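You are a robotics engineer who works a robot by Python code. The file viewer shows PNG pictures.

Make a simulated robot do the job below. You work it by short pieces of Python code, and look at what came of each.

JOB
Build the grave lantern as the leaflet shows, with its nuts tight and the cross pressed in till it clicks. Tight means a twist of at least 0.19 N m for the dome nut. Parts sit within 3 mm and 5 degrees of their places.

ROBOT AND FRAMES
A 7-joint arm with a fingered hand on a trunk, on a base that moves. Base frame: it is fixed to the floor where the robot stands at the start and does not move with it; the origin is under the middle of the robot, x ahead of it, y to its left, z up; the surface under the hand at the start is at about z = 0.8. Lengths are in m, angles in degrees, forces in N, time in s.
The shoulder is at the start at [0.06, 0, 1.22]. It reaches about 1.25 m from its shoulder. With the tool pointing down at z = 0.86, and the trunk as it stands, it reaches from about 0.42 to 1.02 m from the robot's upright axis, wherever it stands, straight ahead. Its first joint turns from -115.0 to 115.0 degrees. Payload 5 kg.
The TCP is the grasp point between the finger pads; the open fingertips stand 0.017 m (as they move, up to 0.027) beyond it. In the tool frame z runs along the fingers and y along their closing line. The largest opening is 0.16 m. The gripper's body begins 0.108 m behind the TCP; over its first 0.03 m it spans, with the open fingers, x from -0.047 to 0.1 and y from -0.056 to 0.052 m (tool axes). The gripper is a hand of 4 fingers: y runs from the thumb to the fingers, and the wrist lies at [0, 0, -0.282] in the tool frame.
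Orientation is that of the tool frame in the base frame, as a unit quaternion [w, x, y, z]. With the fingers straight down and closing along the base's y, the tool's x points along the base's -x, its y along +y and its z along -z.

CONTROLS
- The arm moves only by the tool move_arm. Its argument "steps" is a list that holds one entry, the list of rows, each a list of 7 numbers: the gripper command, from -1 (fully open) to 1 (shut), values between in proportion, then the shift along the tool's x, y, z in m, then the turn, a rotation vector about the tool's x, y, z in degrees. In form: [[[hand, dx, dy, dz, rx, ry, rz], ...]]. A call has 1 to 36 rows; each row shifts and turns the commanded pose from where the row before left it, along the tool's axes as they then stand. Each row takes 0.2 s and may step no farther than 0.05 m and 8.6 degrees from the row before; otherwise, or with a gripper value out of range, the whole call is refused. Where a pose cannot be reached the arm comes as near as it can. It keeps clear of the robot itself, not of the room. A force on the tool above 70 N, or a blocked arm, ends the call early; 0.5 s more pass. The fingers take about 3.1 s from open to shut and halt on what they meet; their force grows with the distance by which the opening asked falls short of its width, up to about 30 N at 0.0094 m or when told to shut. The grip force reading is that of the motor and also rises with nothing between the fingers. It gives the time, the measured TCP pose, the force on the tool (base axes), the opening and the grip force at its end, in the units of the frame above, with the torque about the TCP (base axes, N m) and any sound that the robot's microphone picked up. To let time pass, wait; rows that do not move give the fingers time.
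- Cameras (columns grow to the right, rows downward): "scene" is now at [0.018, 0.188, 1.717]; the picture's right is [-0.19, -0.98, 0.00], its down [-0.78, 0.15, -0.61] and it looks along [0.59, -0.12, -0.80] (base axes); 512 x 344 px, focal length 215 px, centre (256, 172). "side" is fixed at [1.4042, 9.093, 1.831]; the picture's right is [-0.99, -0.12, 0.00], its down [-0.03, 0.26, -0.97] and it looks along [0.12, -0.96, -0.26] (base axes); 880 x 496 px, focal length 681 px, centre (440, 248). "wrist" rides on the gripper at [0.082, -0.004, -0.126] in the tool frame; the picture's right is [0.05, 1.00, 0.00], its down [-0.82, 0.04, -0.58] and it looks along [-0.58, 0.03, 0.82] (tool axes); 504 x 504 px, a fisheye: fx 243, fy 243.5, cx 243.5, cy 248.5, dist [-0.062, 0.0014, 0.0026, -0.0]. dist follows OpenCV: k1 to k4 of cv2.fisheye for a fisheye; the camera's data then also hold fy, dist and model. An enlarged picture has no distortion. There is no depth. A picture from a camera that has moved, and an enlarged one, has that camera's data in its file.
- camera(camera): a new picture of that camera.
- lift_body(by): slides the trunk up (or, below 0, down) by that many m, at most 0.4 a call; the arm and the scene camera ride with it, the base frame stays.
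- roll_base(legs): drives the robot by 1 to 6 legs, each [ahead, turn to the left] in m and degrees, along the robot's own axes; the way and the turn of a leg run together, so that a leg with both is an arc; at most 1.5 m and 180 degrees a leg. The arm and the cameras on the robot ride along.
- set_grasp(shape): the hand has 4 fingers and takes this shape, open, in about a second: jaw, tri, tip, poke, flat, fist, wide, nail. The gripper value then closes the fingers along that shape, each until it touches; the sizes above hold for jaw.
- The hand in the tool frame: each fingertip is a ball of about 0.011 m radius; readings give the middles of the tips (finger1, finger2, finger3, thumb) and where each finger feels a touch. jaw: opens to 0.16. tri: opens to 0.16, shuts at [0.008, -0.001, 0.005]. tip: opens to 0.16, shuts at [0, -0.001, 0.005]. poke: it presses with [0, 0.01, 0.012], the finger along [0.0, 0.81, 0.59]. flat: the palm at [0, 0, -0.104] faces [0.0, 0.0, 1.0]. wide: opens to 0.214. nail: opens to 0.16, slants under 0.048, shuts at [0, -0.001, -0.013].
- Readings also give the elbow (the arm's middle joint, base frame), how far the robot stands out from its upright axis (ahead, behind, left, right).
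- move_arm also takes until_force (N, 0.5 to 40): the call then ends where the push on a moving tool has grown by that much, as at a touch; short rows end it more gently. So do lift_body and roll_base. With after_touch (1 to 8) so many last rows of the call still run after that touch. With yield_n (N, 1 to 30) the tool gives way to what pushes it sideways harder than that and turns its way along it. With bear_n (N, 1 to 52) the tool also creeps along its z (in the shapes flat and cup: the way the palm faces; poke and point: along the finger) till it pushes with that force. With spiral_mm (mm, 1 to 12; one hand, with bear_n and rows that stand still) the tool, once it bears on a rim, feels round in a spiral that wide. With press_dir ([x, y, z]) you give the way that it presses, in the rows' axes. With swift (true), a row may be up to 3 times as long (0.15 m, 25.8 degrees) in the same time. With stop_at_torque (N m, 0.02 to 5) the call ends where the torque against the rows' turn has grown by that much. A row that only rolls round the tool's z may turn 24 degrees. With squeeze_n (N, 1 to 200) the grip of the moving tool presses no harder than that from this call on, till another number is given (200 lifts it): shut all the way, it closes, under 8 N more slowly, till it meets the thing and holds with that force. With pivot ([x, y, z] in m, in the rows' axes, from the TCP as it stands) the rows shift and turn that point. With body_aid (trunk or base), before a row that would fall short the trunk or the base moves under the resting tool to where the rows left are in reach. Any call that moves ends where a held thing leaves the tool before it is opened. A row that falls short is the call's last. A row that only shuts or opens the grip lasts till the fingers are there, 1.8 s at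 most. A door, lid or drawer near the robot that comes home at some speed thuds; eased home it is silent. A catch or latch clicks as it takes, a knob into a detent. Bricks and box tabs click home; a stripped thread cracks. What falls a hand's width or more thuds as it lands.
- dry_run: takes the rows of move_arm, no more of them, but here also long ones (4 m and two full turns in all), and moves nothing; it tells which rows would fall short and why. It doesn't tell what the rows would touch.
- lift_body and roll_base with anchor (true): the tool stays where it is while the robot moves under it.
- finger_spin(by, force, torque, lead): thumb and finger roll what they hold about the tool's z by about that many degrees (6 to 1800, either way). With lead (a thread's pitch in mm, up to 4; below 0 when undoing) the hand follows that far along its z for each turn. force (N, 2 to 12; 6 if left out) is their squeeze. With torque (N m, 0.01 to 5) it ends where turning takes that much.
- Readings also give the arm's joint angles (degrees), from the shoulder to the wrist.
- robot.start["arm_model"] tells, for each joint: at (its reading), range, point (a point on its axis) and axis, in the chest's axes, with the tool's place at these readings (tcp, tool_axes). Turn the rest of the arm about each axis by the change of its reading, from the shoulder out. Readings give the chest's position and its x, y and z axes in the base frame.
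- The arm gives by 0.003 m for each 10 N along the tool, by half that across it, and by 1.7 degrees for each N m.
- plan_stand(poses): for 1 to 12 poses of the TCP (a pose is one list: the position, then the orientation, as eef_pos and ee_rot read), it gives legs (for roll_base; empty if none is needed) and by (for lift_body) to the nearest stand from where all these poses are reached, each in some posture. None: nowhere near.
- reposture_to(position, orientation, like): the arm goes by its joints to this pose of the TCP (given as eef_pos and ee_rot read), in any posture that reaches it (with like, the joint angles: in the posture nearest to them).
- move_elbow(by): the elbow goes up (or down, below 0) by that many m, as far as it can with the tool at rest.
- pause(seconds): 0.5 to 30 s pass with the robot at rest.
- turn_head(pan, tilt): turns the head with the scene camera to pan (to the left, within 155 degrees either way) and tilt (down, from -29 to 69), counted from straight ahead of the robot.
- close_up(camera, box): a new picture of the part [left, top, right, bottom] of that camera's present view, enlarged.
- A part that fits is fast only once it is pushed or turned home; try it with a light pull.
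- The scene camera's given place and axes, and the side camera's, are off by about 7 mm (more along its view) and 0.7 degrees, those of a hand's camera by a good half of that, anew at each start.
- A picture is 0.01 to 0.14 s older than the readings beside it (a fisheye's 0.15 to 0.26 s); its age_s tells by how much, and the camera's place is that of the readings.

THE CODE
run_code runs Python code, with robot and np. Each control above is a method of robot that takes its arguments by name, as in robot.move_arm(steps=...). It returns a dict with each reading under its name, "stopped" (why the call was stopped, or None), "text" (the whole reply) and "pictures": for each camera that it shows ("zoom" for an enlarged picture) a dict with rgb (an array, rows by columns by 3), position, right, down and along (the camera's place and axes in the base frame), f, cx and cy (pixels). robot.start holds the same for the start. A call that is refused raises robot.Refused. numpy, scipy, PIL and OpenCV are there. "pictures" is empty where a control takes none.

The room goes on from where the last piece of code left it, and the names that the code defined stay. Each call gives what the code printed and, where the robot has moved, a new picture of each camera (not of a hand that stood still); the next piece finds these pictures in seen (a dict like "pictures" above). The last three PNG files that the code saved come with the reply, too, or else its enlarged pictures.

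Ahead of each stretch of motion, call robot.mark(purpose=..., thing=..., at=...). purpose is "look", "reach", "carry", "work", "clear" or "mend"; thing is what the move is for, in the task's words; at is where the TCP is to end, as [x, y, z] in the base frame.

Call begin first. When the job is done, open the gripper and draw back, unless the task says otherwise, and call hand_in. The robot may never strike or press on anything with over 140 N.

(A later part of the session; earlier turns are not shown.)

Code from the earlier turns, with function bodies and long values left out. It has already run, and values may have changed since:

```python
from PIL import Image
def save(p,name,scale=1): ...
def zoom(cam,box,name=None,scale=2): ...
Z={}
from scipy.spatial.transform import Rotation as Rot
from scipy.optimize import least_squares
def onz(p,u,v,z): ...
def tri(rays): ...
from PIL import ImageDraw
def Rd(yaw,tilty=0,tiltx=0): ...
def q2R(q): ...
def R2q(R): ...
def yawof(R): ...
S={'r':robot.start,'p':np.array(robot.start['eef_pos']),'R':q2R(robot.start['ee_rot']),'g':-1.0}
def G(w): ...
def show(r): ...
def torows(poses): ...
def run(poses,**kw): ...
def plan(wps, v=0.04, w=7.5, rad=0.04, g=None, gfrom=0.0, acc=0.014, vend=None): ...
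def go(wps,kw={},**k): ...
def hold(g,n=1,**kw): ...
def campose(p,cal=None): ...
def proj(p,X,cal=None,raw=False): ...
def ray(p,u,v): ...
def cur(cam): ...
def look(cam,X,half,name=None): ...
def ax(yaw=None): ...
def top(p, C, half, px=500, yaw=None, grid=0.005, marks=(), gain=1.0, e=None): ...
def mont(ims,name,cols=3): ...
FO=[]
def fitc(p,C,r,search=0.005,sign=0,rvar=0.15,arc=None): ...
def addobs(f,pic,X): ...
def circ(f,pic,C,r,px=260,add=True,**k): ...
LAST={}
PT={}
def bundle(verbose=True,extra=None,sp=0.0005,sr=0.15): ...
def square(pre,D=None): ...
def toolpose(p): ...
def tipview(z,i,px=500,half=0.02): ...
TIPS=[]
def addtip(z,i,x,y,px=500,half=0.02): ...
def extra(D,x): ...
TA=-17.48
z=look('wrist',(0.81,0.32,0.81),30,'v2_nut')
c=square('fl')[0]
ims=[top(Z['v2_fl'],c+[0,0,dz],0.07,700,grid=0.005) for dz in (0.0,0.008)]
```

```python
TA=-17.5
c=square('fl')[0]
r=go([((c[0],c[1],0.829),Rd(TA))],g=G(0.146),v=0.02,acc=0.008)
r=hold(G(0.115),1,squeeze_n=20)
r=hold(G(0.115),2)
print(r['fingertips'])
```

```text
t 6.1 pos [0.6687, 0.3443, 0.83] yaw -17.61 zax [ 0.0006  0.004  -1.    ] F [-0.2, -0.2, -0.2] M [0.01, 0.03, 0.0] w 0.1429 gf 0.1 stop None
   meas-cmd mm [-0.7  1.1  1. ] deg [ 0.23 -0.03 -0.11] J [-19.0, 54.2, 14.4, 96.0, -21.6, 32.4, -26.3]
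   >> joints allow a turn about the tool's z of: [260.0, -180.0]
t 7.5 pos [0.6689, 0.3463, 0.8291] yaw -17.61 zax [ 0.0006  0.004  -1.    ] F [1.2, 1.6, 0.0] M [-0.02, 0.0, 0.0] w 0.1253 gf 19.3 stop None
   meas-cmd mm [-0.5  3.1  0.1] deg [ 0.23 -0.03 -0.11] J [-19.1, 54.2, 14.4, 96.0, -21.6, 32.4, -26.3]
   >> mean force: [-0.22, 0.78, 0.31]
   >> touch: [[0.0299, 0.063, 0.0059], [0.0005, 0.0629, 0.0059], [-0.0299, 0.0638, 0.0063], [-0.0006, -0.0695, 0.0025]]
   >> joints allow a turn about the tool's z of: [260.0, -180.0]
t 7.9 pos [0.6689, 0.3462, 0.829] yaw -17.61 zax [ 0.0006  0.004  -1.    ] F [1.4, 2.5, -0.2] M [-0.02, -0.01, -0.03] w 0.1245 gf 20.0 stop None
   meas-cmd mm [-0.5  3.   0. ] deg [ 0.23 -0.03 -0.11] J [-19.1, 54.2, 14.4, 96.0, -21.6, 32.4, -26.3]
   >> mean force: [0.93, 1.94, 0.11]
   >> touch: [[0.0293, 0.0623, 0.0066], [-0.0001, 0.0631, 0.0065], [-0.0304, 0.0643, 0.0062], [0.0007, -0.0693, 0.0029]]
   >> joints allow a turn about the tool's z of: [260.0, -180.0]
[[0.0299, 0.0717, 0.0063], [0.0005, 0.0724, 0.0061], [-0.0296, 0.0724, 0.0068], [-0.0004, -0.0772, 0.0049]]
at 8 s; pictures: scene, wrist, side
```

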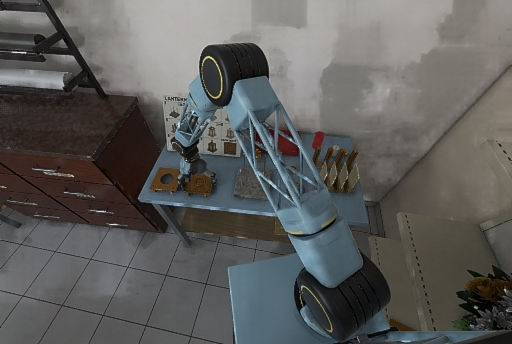

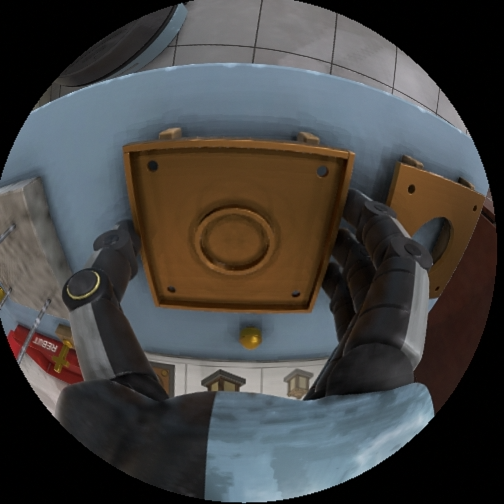

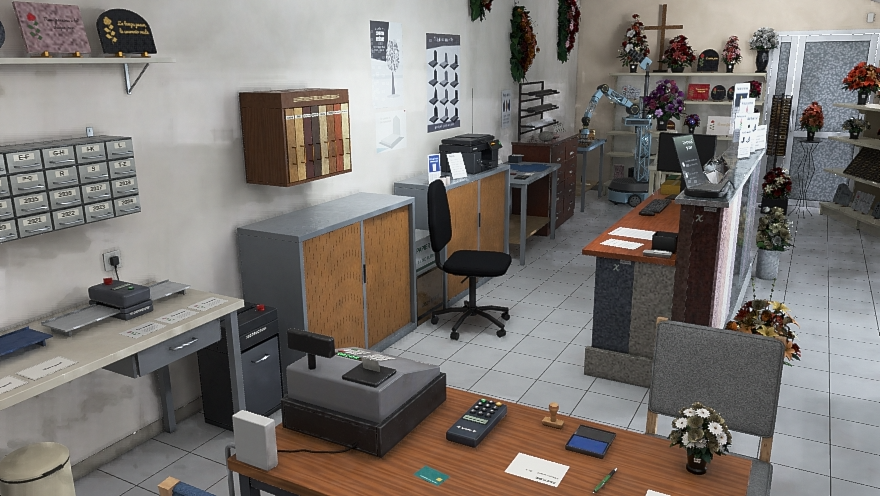

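```python
SQ={'NR':(-1,-1),'NL':(-1,1),'FR':(1,-1),'FL':(1,1)}
def heldplate(tag,C,yaw,keys=SQ,r=0.0037,search=0.004,pre='h'):
    # holes of a held plate -> its pose in the base frame (with the present view's correction)
    A,B=ax(yaw); ims=[];rays=[];L=[]
    for k in keys:
        s,t=SQ[k]; X=np.array(C)+0.05*s*A+0.05*t*B
        look('wrist',X,28,tag+'_h'+k); ims.append(circ(pre+k,tag+'_h'+k,X,r,search=search,sign=1,px=200,add=False))
        rays.append((tag+'_h'+k,proj(Z[tag+'_h'+k],LAST[pre+k]))); L.append([0.05*s,0.05*t,0])
    H={'rays':rays,'L':np.array(L),'C':np.array(C,float),'yaw':yaw}
    return H,ims
def platepose(H):
    rs=[ray(Z[n],*uv) for n,uv in H['rays']]
    def f(x):
        X=x[:3]+(Rot.from_rotvec(x[3:])*Rot.from_euler('z',H['yaw'],degrees=True)).apply(H['L'])
        return np.concatenate([np.cross(q-o,d) for q,(o,d) in zip(X,rs)])
    o=least_squares(f,np.r_[H['C'],0,0,0],x_scale=0.001); x=o.x
    print('plate centre',x[:3],'yaw %.2f'%(H['yaw']+np.degrees(x[5])),'tilt',np.degrees(x[3:5]),'res mm %.2f'%(np.abs(o.fun).max()*1000))
    return x[:3],Rot.from_rotvec(x[3:])*Rot.from_euler('z',H['yaw'],degrees=True)
H,ims=heldplate('v3',square('fl')[0],TA)
pc,pR=platepose(H)
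o,R=toolpose(Z['v3_hNR']); off=R.inv().apply(pc-o); print('in tool',off)
rc=square('rod')[0]
tgt=rc+[0,0,0.016]-Rd(TA).apply(off); print(tgt)
robot.mark(purpose="carry",thing="floor plate",at=[float(tgt[0]),float(tgt[1]),0.845])
p0=S['p']
r=go([((p0[0],p0[1],1.035),None),((tgt[0],tgt[1],1.035),None),(tgt,None)],rad=0.07,v=0.035,acc=0.008)
```

```text
hNR      v3_hNR       [0.6058 0.3092 0.8215] r 3.73
hNL      v3_hNL       [0.636  0.4059 0.8215] r 3.86
hFR      v3_hFR       [0.7023 0.2789 0.8215] r 3.65
hFL      v3_hFL       [0.7326 0.3755 0.8215] r 3.77
plate centre [0.6681 0.3428 0.8232] yaw -17.43 tilt [-0.05    0.0641] res mm 0.06
in tool [-0.0003 -0.0035  0.0058]
[0.6238 0.0828 1.0027]
t 11.8 pos [0.6242, 0.082, 1.0012] yaw -17.61 zax [ 0.0009  0.0059 -1.    ] F [0.8, 0.1, -7.0] M [0.03, -0.01, 0.0] w 0.1243 gf 19.7 stop None
   meas-cmd mm [ 0.4 -0.8 -1.5] deg [ 0.34 -0.05 -0.11] J [7.5, 29.4, 19.0, 117.6, -15.5, 35.3, -50.4]
   >> touch: [[0.0296, 0.0628, 0.006], [0.0001, 0.0632, 0.0051], [-0.0305, 0.0637, 0.0056], [-0.0003, -0.0688, 0.001]]
   >> joints allow a turn about the tool's z of: [290.0, -160.0]
at 12 s; pictures: scene, wrist, side, 057_zoom.png, 058_zoom.png, 059_zoom.png
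```

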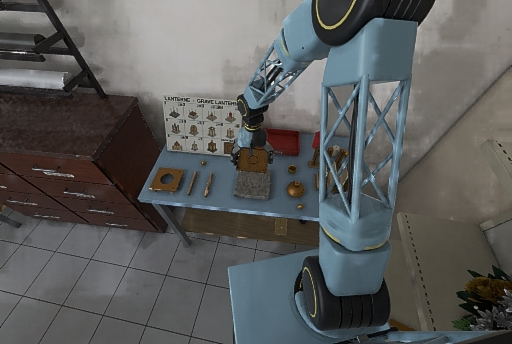

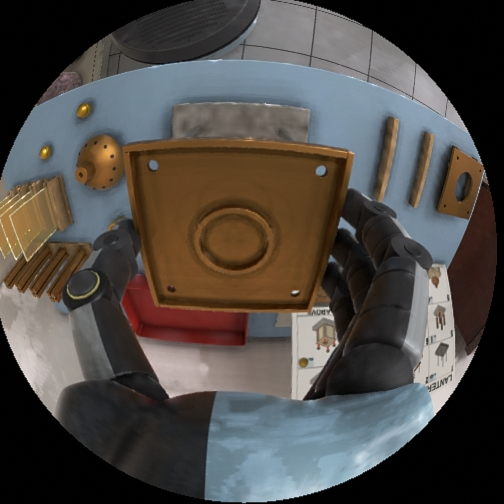

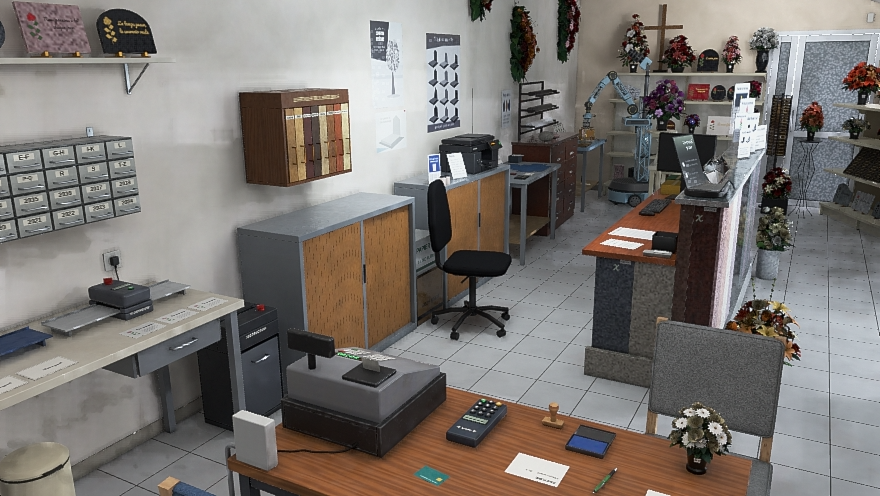

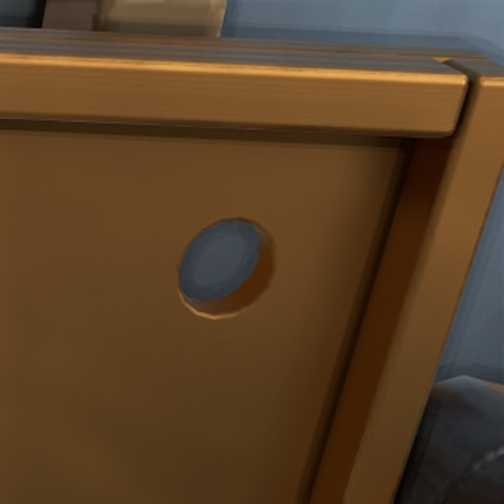

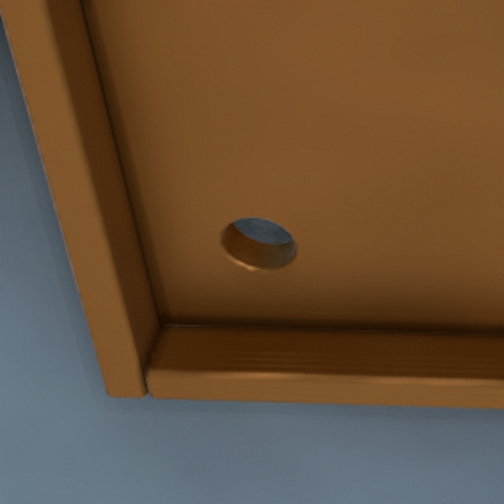

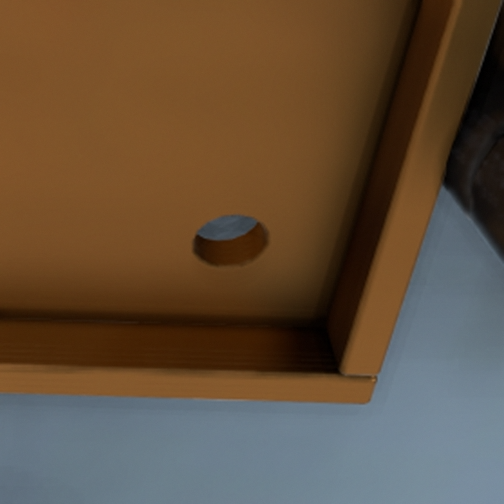

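```python
RAD={'ro':(0.002,0),'po':(0.0033,1),'fl':(0.0037,1),'rf':(0.0036,1),'do':(0.0042,1),'cu':(0.0214,-1)}
def feats(tag,keys,half=28,search=0.002,px=200):
    ims=[]
    for k in keys:
        rr,sg=RAD[k[:2]]; look('wrist',PT[k],half,tag+'_'+k); ims.append(circ(k,tag+'_'+k,PT[k],rr,search=search,sign=sg,px=px))
    return ims
ims=feats('v4',['dome','post1','post2','post3','post4','rfNR','rfNL','rfFR','rfFL'])
o,R=np.array(r['eef_pos']),q2R(r['ee_rot'])
H,i2=heldplate('v4',o+R.apply(off),TA)
mont(ims+i2,'a.png',7)
bundle(verbose='rod',extra=extra)
PT['rodFL']=onz(Z['v1_rodFL'],*[o for o in FO if o[0]=='rodFL'][0][2:],PT['rodNL'][2])
print(square('rod')); pc,pR=platepose(H)
z=look('scene',pc,28,'v4_s')
z['dp'],z['dr']=Z['s_pl']['dp'],Z['s_pl']['dr']
print(z['position'],z['along'])
A,B=ax()
top(z,pc,0.09,900,grid=0,marks=[(pc+pR.apply(l),0.0037) for l in H['L']],gain=1.4).save('b.png')
```

```text
dome     v4_dome      [ 0.5464 -0.124   0.8634] r 4.29
post1    v4_post1     [ 0.6877 -0.2694  0.9364] r 2.80
post2    v4_post2     [ 0.6702 -0.3269  0.9365] r 3.07
post3    v4_post3     [ 0.6534 -0.3817  0.9365] r 3.32
post4    v4_post4     [ 0.6348 -0.4379  0.9365] r 3.28
rfNR     v4_rfNR      [0.6555 0.4714 0.8239] r 3.61
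rfNL     v4_rfNL      [0.6852 0.5664 0.8239] r 3.64
rfFR     v4_rfFR      [0.7509 0.4413 0.8239] r 3.62
rfFL     v4_rfFL      [0.7807 0.5362 0.8239] r 3.36
hNR      v4_hNR       [0.5595 0.0471 0.9954] r 3.86
hNL      v4_hNL       [0.5893 0.1419 0.9954] r 3.85
hFR      v4_hFR       [0.6546 0.0173 0.9954] r 3.59
hFL      v4_hFL       [0.6839 0.112  0.9954] r 3.89
wrist mm [ 5.7925 -4.4071 -3.3689] deg [-0.2105 -0.7135  0.0698] sd [0.6208 0.4924 0.7763] [0.128  0.1219 0.1235]
scene mm [-7.2379 -4.4755 -0.5593] deg [-0.4493  0.5897 -0.4116]
rms mm 0.32 [(('post3', 'v4_post3'), np.float64(1.34)), (('post4', 'v4_post4'), np.float64(1.22)), (('post1', 'v4_post1'), np.float64(0.7))]
('scene', 0) [0.02 0.03 0.02] [-0.03  0.03 -0.  ]
('wrist', 0) [ 0.52  0.25 -0.18] [0.02 0.05 0.03]
('wrist', 1.9) [-0.56 -0.37 -0.23] [-0.1   0.03 -0.03]
('wrist', 4.7) [-0.15 -0.92  0.5 ] [-0.08  0.01  0.01]
('wrist', 11.8) [ 0.15  1.08 -0.07] [-0.   -0.11 -0.13]
rodFR [0.6554 0.0162 0.9811] [0.7 0.6 0.8]
rodNL [0.5901 0.1418 0.9811] [0.6 0.6 0.8]
rodNR [0.5599 0.0464 0.9811] [0.7 0.7 0.8]
(array([0.6227, 0.079 , 0.9811]), np.float64(-17.512123256394855), np.float64(0.1000131301535133), np.float64(0.10012549969361173))
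plate centre [0.6227 0.0804 0.9946] yaw -17.67 tilt [-0.3448 -0.1037] res mm 0.07
[0.0185 0.1882 1.717 ] [ 0.5942 -0.1165 -0.7958]
at 12 s; pictures: a.png, b.png
```

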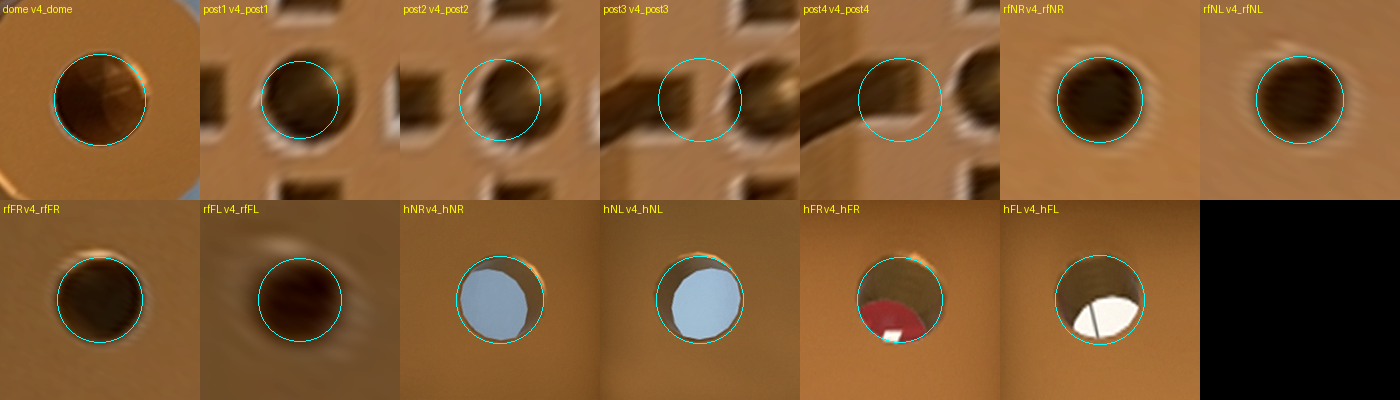

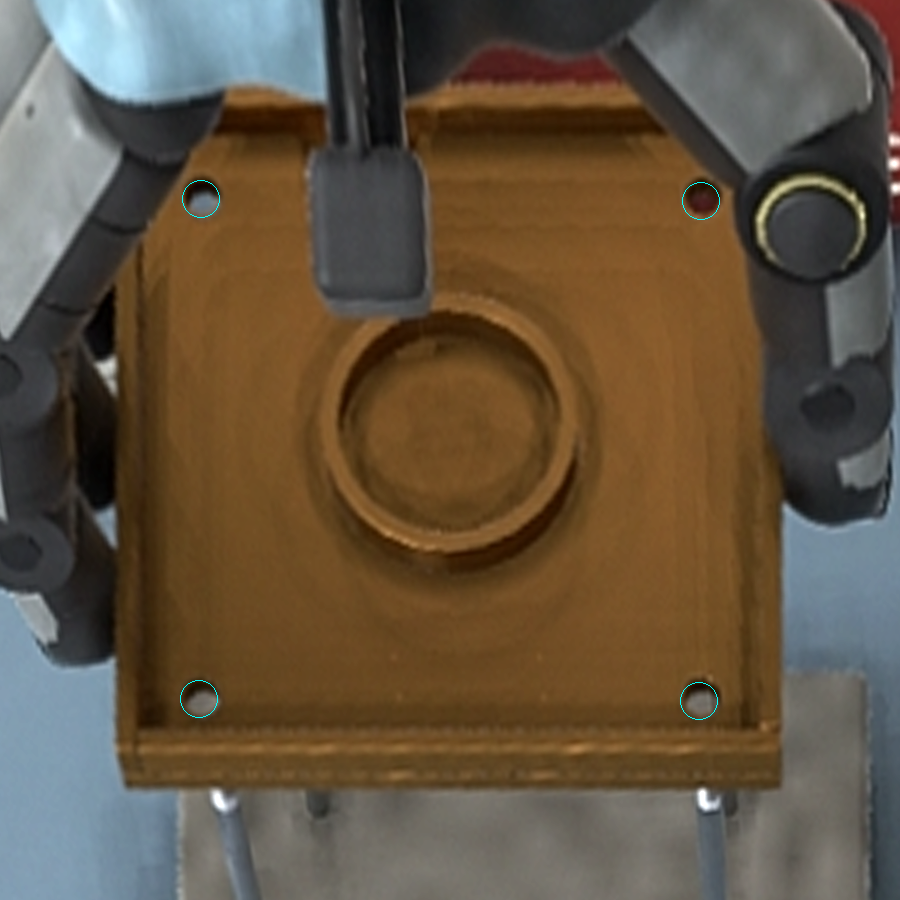

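```python
ims=[]
A,B=ax()
for k,d in [('post1',0.001),('post2',0.002),('post3',0.0055),('post4',0.0075)]:
    X=onz(Z['v4_'+k],*[o for o in FO if o[:2]==(k,'v4_'+k)][0][2:],PT[k][2])
    ims.append(circ(k,'v4_'+k,X-d*B,0.0033,search=0.002,sign=1,px=200))
mont(ims,'a.png',7)
bundle(verbose='rod',extra=extra,sr=0.2)
PT['rodFL']=onz(Z['v1_rodFL'],*[o for o in FO if o[0]=='rodFL'][0][2:],PT['rodNL'][2])
print(square('rod')); pc,pR=platepose(H)
z=Z['v4_s']; z['dp'],z['dr']=Z['s_pl']['dp'],Z['s_pl']['dr']
for k,l in zip(SQ,H['L']):
    X=pc+pR.apply(l); Y,rr=fitc(z,X,0.0037,search=0.002,sign=1); print(k,(Y-X)*1000)
```

```text
post1    v4_post1     [ 0.6866 -0.2692  0.9375] r 3.34
post2    v4_post2     [ 0.6684 -0.3274  0.9375] r 3.33
post3    v4_post3     [ 0.6504 -0.3862  0.9374] r 3.33
post4    v4_post4     [ 0.632  -0.4448  0.9374] r 3.36
wrist mm [ 5.4823 -4.3158 -3.1926] deg [-0.1819 -0.5989  0.1074] sd [0.661  0.5182 0.776 ] [0.14   0.138  0.1328]
scene mm [-7.6892 -4.5289 -0.5793] deg [-0.4398  0.574  -0.3428]
rms mm 0.11 [(('rfFL', 's_plates'), np.float64(0.25)), (('rfNL', 's_plates'), np.float64(0.25)), (('flFL', 's_plates'), np.float64(0.23))]
('scene', 0) [0.02 0.03 0.02] [-0.04  0.04 -0.01]
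('wrist', 0) [ 0.27  0.53 -0.2 ] [-0.03  0.02 -0.03]
('wrist', 1.9) [-0.72 -0.03 -0.1 ] [-0.16  0.01 -0.08]
('wrist', 4.7) [-0.21 -0.61  0.84] [-0.09 -0.02 -0.01]
('wrist', 11.8) [ 0.6   0.06 -0.44] [ 0.08 -0.11 -0.06]
rodFR [0.6553 0.0165 0.9811] [0.7 0.6 0.8]
rodNL [0.5901 0.1421 0.9811] [0.7 0.7 0.8]
rodNR [0.5599 0.0466 0.9811] [0.7 0.7 0.8]
(array([0.6227, 0.0793, 0.9811]), np.float64(-17.541406489142414), np.float64(0.1000130098417857), np.float64(0.1001303595220887))
plate centre [0.6232 0.0797 0.994 ] yaw -17.57 tilt [-0.1407 -0.1011] res mm 0.07
NR [-0.9338  0.7097  0.    ]
NL [1.767  0.7854 0.    ]
FR [0.1563 0.2647 0.    ]
FL [1.4164 0.5979 0.    ]
at 12 s; pictures: a.png
```

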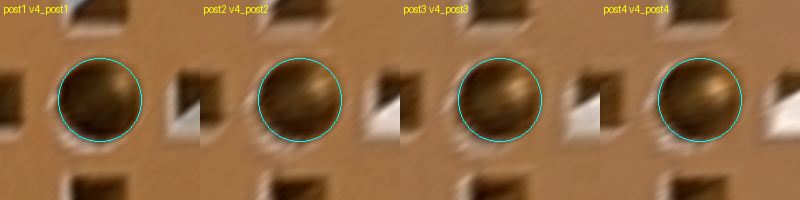

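```python
def down(dz,dxy=(0,0),step=0.005,f=5,R=None,g=None,**kw):
    n=int(np.ceil(abs(dz)/step-1e-6)); p0=S['p'].copy(); R=R or S['R']
    ps=[(p0+np.array([dxy[0],dxy[1],-dz*(i+1)/n]),R,S['g'] if g is None else g) for i in range(n)]
    return run(ps,until_force=f,**kw)
r=down(0.095,(-0.0005,-0.0004),f=5)
o=np.array(r['eef_pos'])
ims=[]
for k in('NR','NL','FR','FL'):
    z=look('wrist',PT['rod'+k],50,'v5_'+k); ims.append(Image.fromarray(z['rgb']))
mont(ims,'a.png',2)
z=look('scene',o+[0,0,0.05],28); save(z,'b.png',2)
```

```text
t 16.0 pos [0.6229, 0.0829, 0.907] yaw -17.61 zax [-0.0014  0.0043 -1.    ] F [-0.8, -1.5, -7.0] M [0.03, -0.03, -0.02] w 0.1233 gf 19.8 stop None
   meas-cmd mm [-0.4  0.5 -0.7] deg [ 0.24  0.08 -0.11] J [3.6, 38.3, 14.4, 118.0, -19.9, 26.0, -46.6]
   >> touch: [[0.03, 0.064, 0.0063], [0.0006, 0.0621, 0.0051], [-0.0299, 0.0637, 0.0058], [0.0, -0.069, 0.0025]]
   >> joints allow a turn about the tool's z of: [290.0, -160.0]
at 16 s; pictures: scene, wrist, side, a.png, b.png
```

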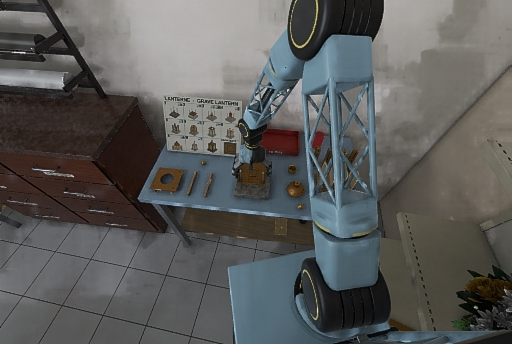

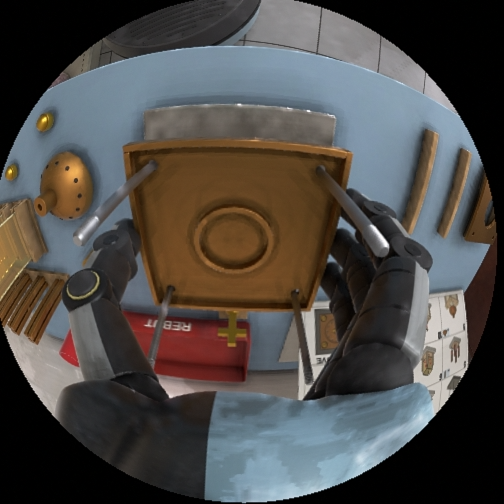

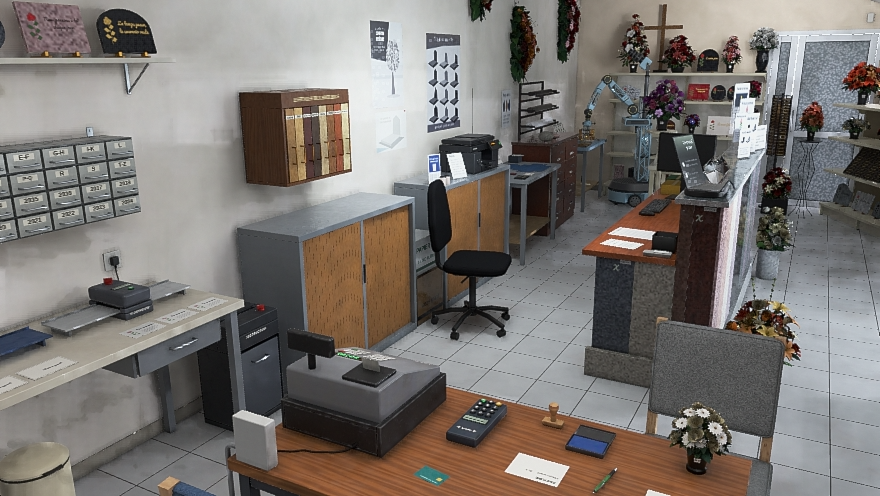

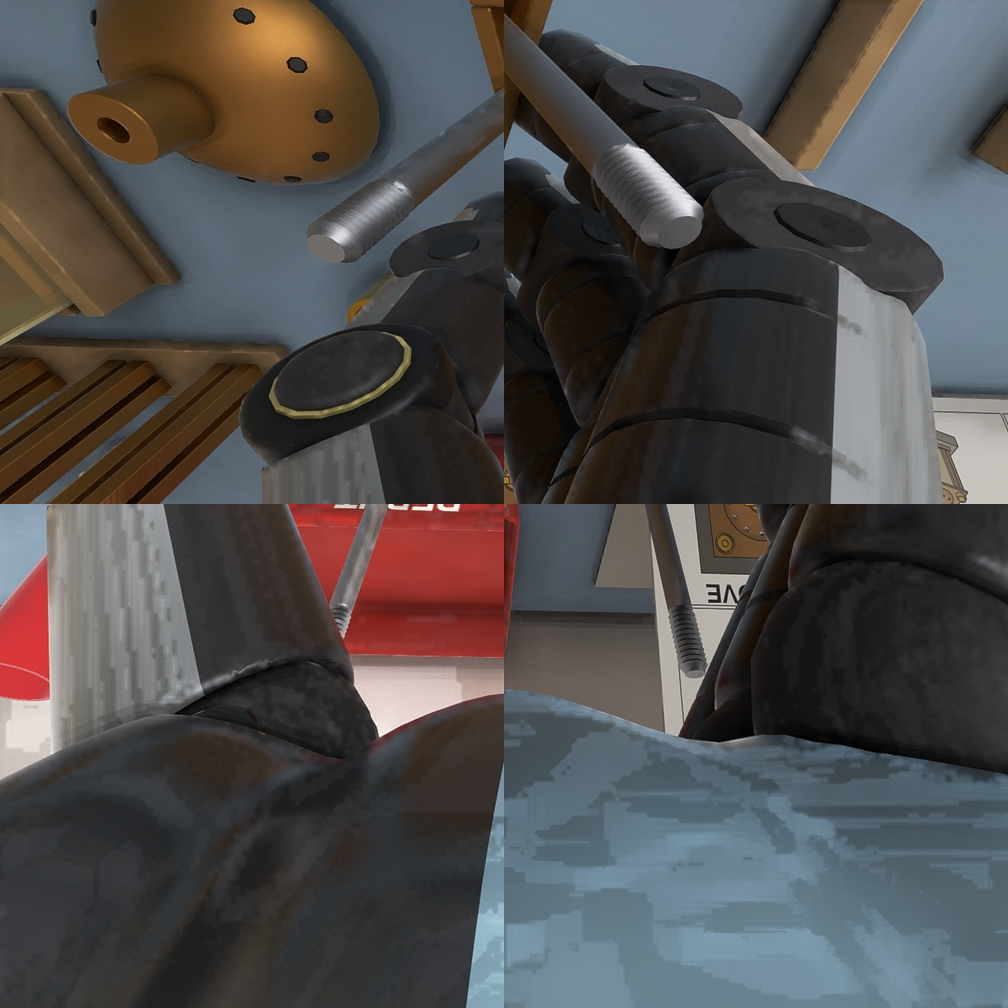

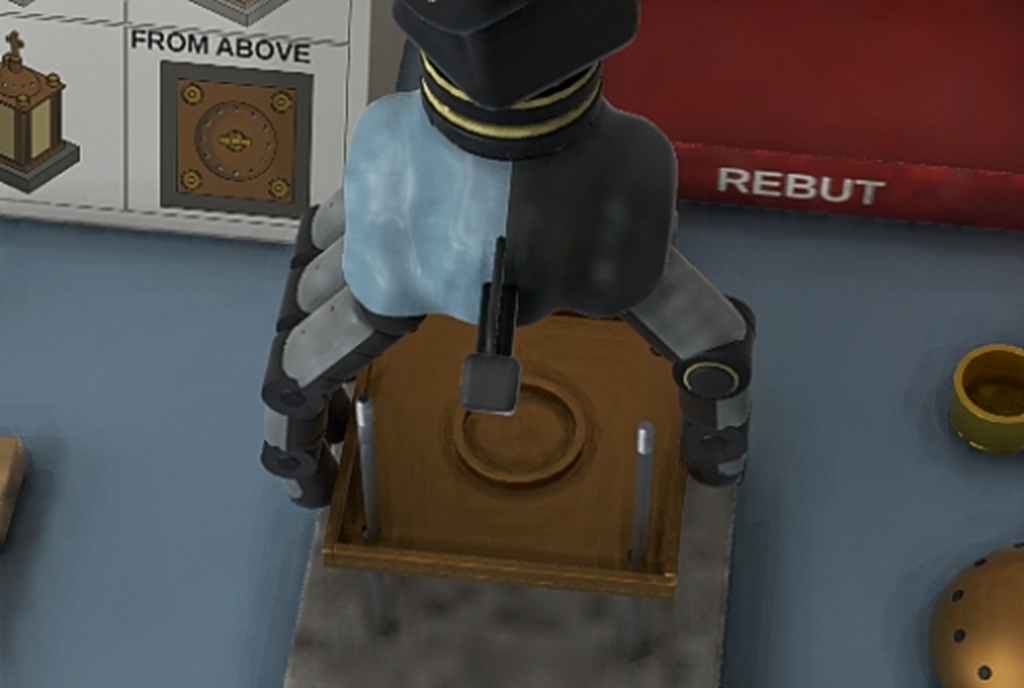

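```python
r=down(0.068,f=4,step=0.004)
o=np.array(r['eef_pos'])
z=look('scene',o+[0,0,0.05],28); save(z,'b.png',2)
```

```text
t 19.9 pos [0.6232, 0.0834, 0.8481] yaw -17.61 zax [ 0.0009  0.0059 -1.    ] F [-0.3, 0.2, -6.5] M [0.04, 0.01, -0.05] w 0.1235 gf 20.0 stop stopped in row 17: the force on the tool changed by as much as was asked; the commanded pose now lies on the row's line, as far along as the tool got
   meas-cmd mm [-0.1  1.   8.4] deg [ 0.34 -0.05 -0.11] J [1.1, 44.4, 11.2, 117.1, -21.9, 20.4, -44.7]
   >> touch: [[0.0305, 0.0634, 0.0061], [0.0, 0.0634, 0.0062], [-0.0303, 0.0635, 0.0076], [-0.0004, -0.0689, 0.0017]]
   >> joints allow a turn about the tool's z of: [290.0, -170.0]
   >> stopped in row 17: the force on the tool changed by as much as was asked; the commanded pose now lies on the row's line, as far along as the tool got
at 20 s; pictures: scene, wrist, side, b.png
```

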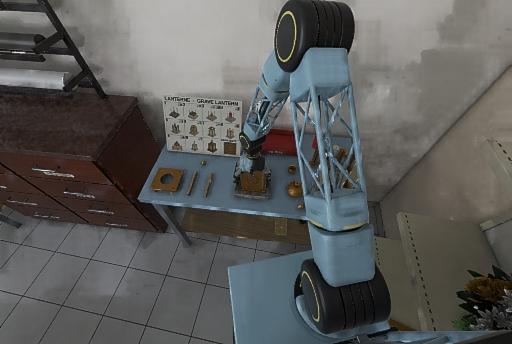

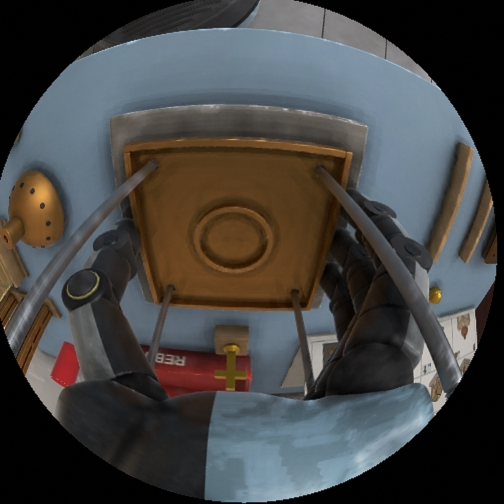

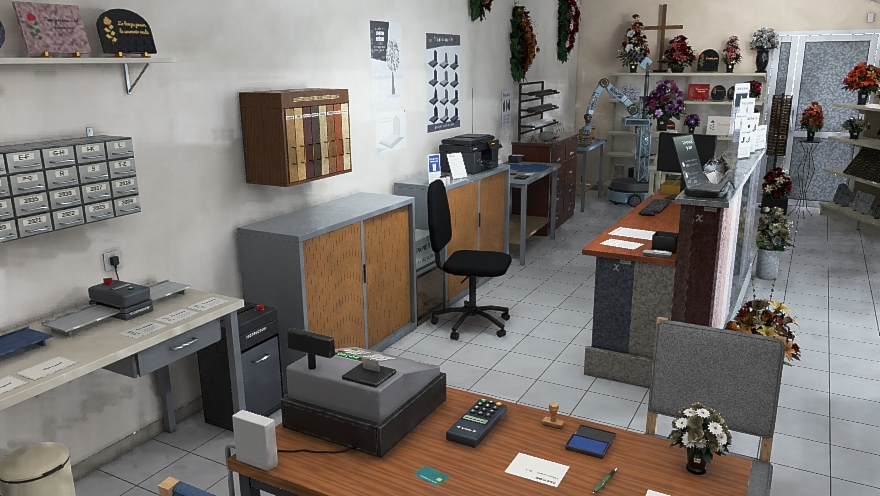

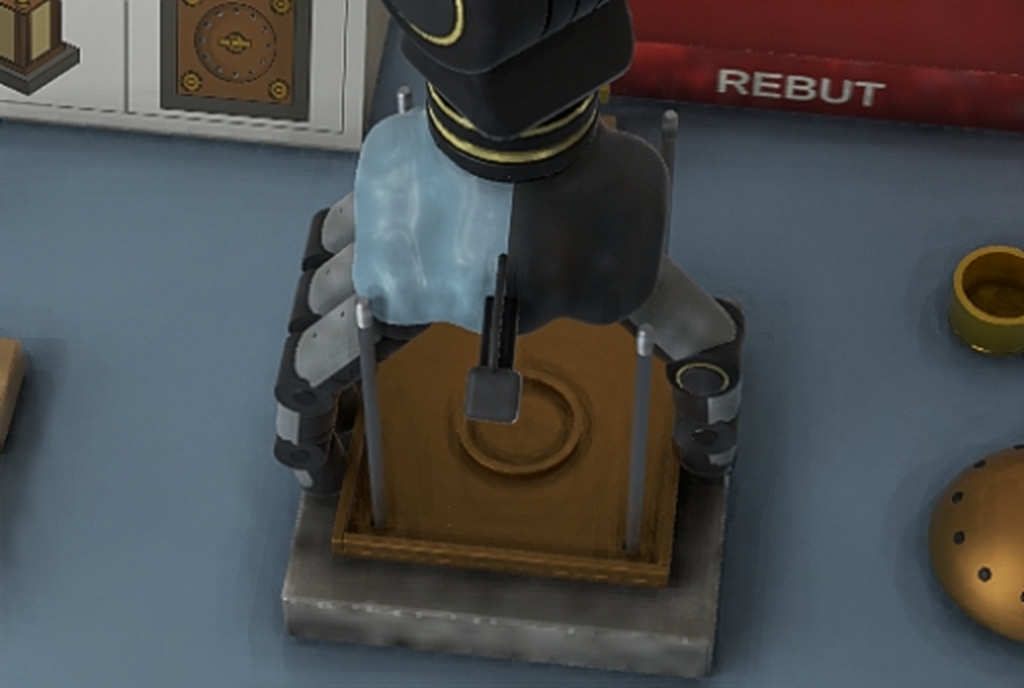

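```python
S['p']=np.array([0.6233,0.0826,0.8478])
robot.mark(purpose="clear",thing="floor plate",at=[0.6233,0.0826,1.02])
r=hold(G(0.142),1)
p0=S['p'].copy()
r=go([((p0[0],p0[1],0.93),None)],v=0.03,acc=0.008)
cu=PT['cup']
robot.mark(purpose="reach",thing="candle cup",at=[float(cu[0]),float(cu[1]),0.821])
r=go([((p0[0],p0[1],1.045),None),((cu[0],cu[1]-0.0,1.045),None),((cu[0],cu[1],0.88),None)],rad=0.05,g=G(0.066),gfrom=0.2)
ims=feats('v6',['cup'],half=40,search=0.003,px=300)+feats('v6',['dome','post1','post2'],search=0.004,px=300)
mont(ims,'a.png',4)
```

```text
t 21.2 pos [0.622, 0.0828, 0.8472] yaw -17.61 zax [ 0.0006  0.004  -1.    ] F [0.3, 0.5, 0.4] M [0.01, 0.02, 0.0] w 0.1407 gf 0.1 stop None
   meas-cmd mm [-1.3  0.2 -0.6] deg [ 0.23 -0.03 -0.11] J [1.0, 44.4, 11.1, 117.2, -22.0, 20.3, -44.6]
   >> mean force: [-0.23, -0.5, -1.22]
   >> joints allow a turn about the tool's z of: [290.0, -170.0]
t 22.9 pos [0.6231, 0.0832, 0.9292] yaw -17.61 zax [ 0.0009  0.0059 -1.    ] F [0.4, 0.2, 0.3] M [0.03, 0.02, -0.01] w 0.1411 gf 0.0 stop None
   meas-cmd mm [-0.2  0.6 -0.8] deg [ 0.34 -0.05 -0.11] J [4.7, 36.1, 15.7, 118.1, -19.2, 28.1, -47.3]
   >> joints allow a turn about the tool's z of: [290.0, -160.0]
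t 26.2 pos [0.668, -0.1408, 0.8789] yaw -17.61 zax [ 0.0006  0.004  -1.    ] F [0.4, 1.5, -0.1] M [0.0, 0.0, -0.01] w 0.0656 gf 0.0 stop None
   meas-cmd mm [-0.7  0.4 -1.1] deg [ 0.23 -0.03 -0.11] J [23.5, 44.4, 13.2, 109.2, -19.1, 28.5, -69.5]
   >> joints allow a turn about the tool's z of: [310.0, -140.0]
cup      v6_cup       [ 0.6696 -0.1401  0.8223] r 21.62
dome     v6_dome      [ 0.5474 -0.1215  0.8637] r 4.39
post1    v6_post1     [ 0.6893 -0.268   0.937 ] r 3.34
post2    v6_post2     [ 0.6715 -0.3268  0.937 ] r 3.33
at 26 s; pictures: scene, wrist, side, a.png
```

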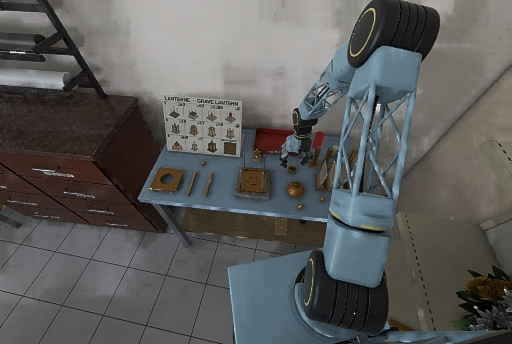

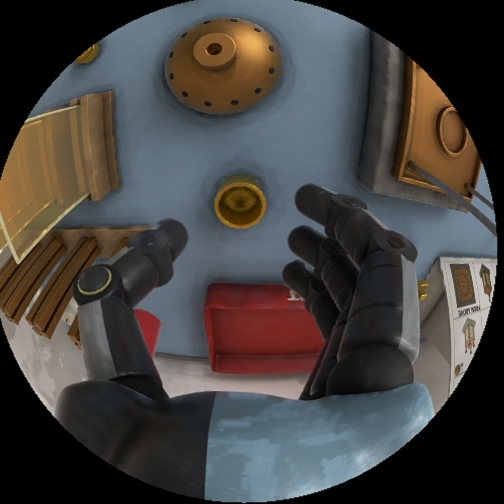

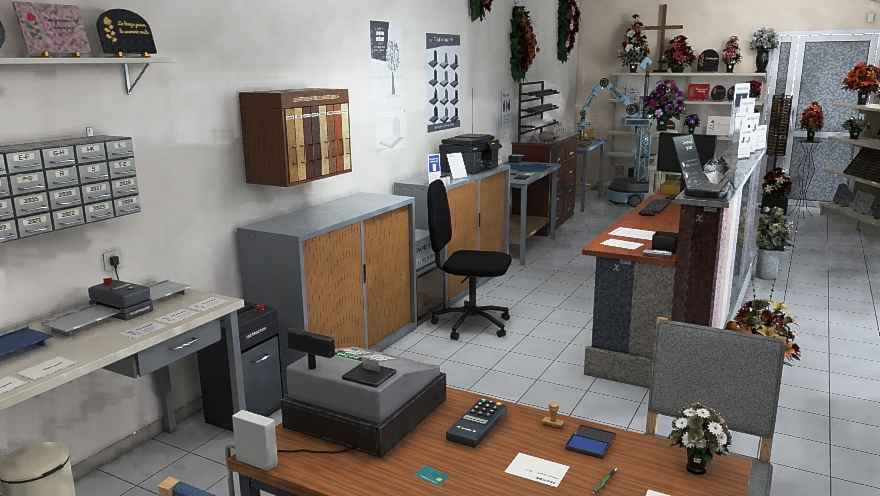

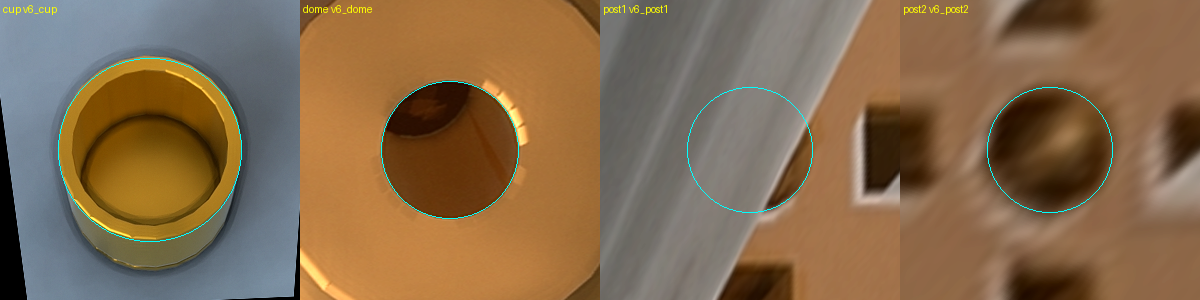

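```python
FO[:]=[o for o in FO if o[:2]!=('post1','v6_post1')]
def rebundle(v='zz'):
    bundle(verbose=v,extra=extra,sr=0.2)
    if len({Z[o[1]]['view'] for o in FO if o[0]=='rodFL'})<2: PT['rodFL']=onz(Z['v1_rodFL'],*[o for o in FO if o[0]=='rodFL'][0][2:],PT['rodNL'][2])
rebundle('cup'); print(square('rod'))
def overlay(p,curves,scale=2,gain=1.3):
    im=Image.fromarray(np.clip(np.asarray(p['rgb'])*gain,0,255).astype(np.uint8)); im=im.resize((int(im.width*scale),int(im.height*scale)),Image.BICUBIC); d=ImageDraw.Draw(im)
    cols=[(0,255,255),(255,0,255),(0,255,0),(255,255,0)]
    for i,c in enumerate(curves):
        for u,v in proj(p,np.array(c))*scale: d.point([u,v],fill=cols[i%4]); d.point([u+1,v],fill=cols[i%4])
    return im
def ring(C,r,z=None,n=72):
    t=np.linspace(0,2*np.pi,n); return np.c_[C[0]+r*np.cos(t),C[1]+r*np.sin(t),np.full(n,C[2] if z is None else z)]
cu=PT['cup']
i1=overlay(Z['v1_cup'],[ring(cu,0.0215),ring(cu,0.0215,0.798),ring(cu,0.0215,0.794)],1.5)
rc=square('rod')[0]
z=look('wrist',[rc[0],rc[1],0.84],40,'v6_ring'); z['dp'],z['dr']=Z['v6_cup']['dp'],Z['v6_cup']['dr']
i2=overlay(z,[ring(rc,0.022,0.838),ring(rc,0.0253,0.838),ring(rc,0.0253,0.832)],1.5)
mont([i1,i2],'a.png')
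z=look('scene',[rc[0],rc[1],0.88],28,'v6_s'); z['dp'],z['dr']=Z['s_pl']['dp'],Z['s_pl']['dr']
overlay(z,[ring(rc,0.022,0.838),ring(rc,0.0253,0.838)]+[ring(PT['rod'+k],0.003,n=12) for k in SQ],3).save('b.png')
```

```text
wrist mm [ 5.344  -4.3629 -3.1146] deg [-0.2115 -0.5598  0.1023] sd [0.6091 0.5142 0.7769] [0.137  0.1212 0.1181]
scene mm [-6.0313 -4.9075  0.4159] deg [-0.4373  0.4758 -0.3938]
rms mm 0.12 [(('flNR', 's_plates'), np.float64(0.27)), (('rfNL', 's_plates'), np.float64(0.27)), (('rfFL', 's_plates'), np.float64(0.23))]
('scene', 0) [0.03 0.02 0.01] [-0.04  0.04  0.  ]
('wrist', 0) [ 0.44  0.82 -0.36] [-0.05 -0.    0.  ]
('wrist', 1.9) [-0.71  0.16  0.06] [-0.18  0.   -0.05]
('wrist', 4.7) [-0.25 -0.54  1.05] [-0.1  -0.02  0.03]
('wrist', 11.8) [ 0.58  0.17 -0.29] [ 0.05 -0.15 -0.02]
('wrist', 26.2) [-0.11 -0.59 -0.25] [ 0.06  0.02 -0.15]
cup [ 0.669  -0.1406  0.823 ] [0.9 0.7 1. ]
(array([0.6229, 0.0794, 0.9813]), np.float64(-17.490115328539098), np.float64(0.09998778950848716), np.float64(0.10008809069974348))
at 26 s; pictures: a.png, b.png
```

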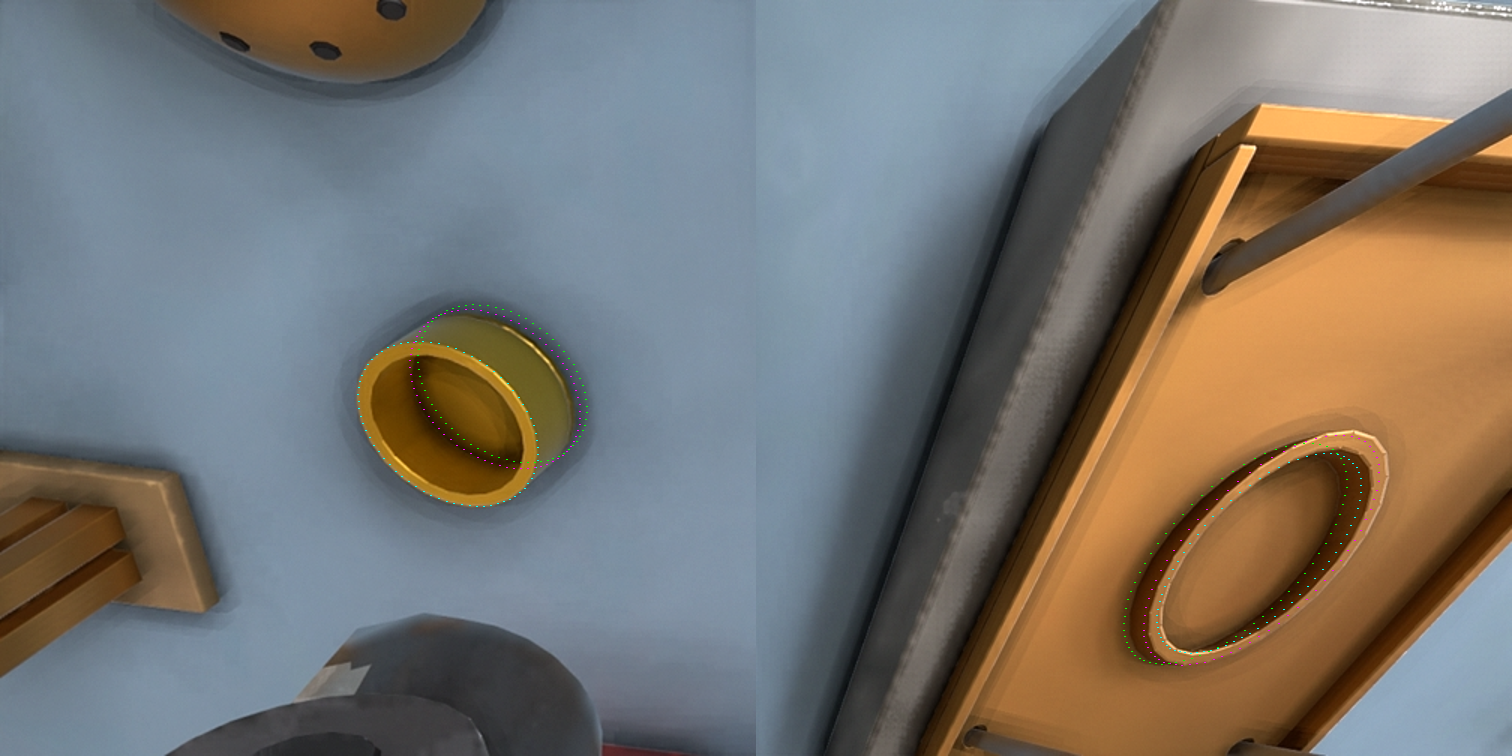

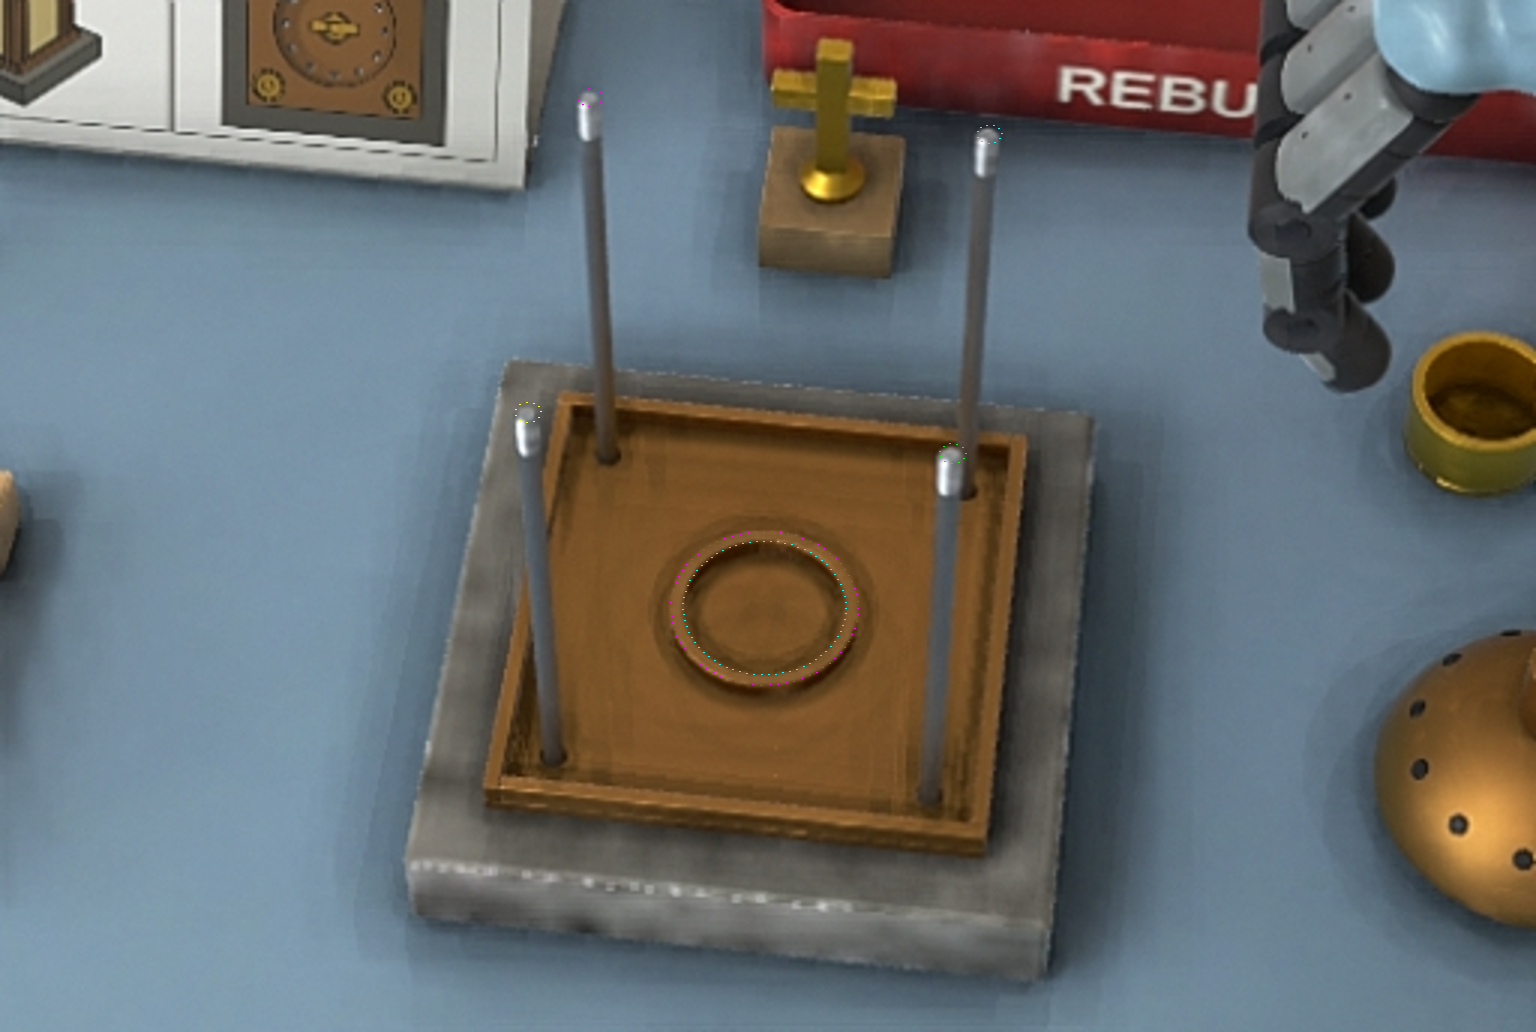

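```python
cu=PT['cup']
r=go([((cu[0]+0.0005,cu[1]+0.0005,0.8235),None)],g=G(0.058),v=0.02,acc=0.008)
r=hold(G(0.030),1,squeeze_n=12)
r=hold(G(0.030),1)
print(r['fingertips'])
z=look('wrist',cu,50,'v7_cup')
mont([circ('hcup','v7_cup',cu,0.0214,search=0.003,sign=-1,px=500,add=False)],'a.png')
```

```text
t 27.6 pos [0.6703, -0.1378, 0.8381] yaw -17.25 zax [ 0.0275  0.0343 -0.999 ] F [-4.5, 1.2, 38.5] M [1.21, -0.78, 0.16] w 0.0577 gf 0.1 stop None
   meas-cmd mm [ 0.8  2.3 14.6] deg [ 1.96 -1.58  0.23] J [24.5, 48.6, 13.5, 108.9, -19.9, 23.4, -70.0]
   >> touch: [-, [0.0029, 0.0341, 0.0154], [-0.0338, 0.0364, 0.0174], -]
   >> joints allow a turn about the tool's z of: [310.0, -140.0]
t 30.2 pos [0.6725, -0.1331, 0.8378] yaw -17.00 zax [ 0.0316  0.0357 -0.9989] F [-0.4, 11.3, 36.8] M [1.04, -0.79, 0.28] w 0.0323 gf 8.1 stop None
   meas-cmd mm [ 3.   7.  14.3] deg [ 2.04 -1.82  0.48] J [24.4, 48.7, 13.7, 108.9, -19.8, 23.4, -70.1]
   >> mean force: [-1.93, 8.64, 38.2]
   >> touch: [-, [0.0025, 0.0303, 0.0159], [-0.0346, 0.0301, 0.0171], -]
   >> joints allow a turn about the tool's z of: [310.0, -140.0]
t 30.9 pos [0.6712, -0.132, 0.8412] yaw -16.88 zax [ 0.0341  0.0394 -0.9986] F [-1.3, 13.8, 41.6] M [1.26, -0.8, 0.32] w 0.0312 gf 0.0 stop None
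   meas-cmd mm [ 1.7  8.1 17.7] deg [ 2.25 -1.97  0.59] J [24.6, 48.4, 14.0, 109.0, -19.8, 23.4, -70.3]
   >> mean force: [-1.16, 11.61, 38.89]
   >> touch: [-, [0.0028, 0.0279, 0.018], [-0.0343, 0.028, 0.0195], -]
   >> joints allow a turn about the tool's z of: [310.0, -140.0]
[[0.0297, 0.0249, 0.0058], [-0.0001, 0.0299, 0.0066], [-0.0301, 0.0292, 0.006], [0.0001, -0.0267, 0.004]]
hcup     v7_cup       [ 0.6693 -0.142   0.823 ] r 19.39
at 31 s; pictures: scene, wrist, side, a.png
```

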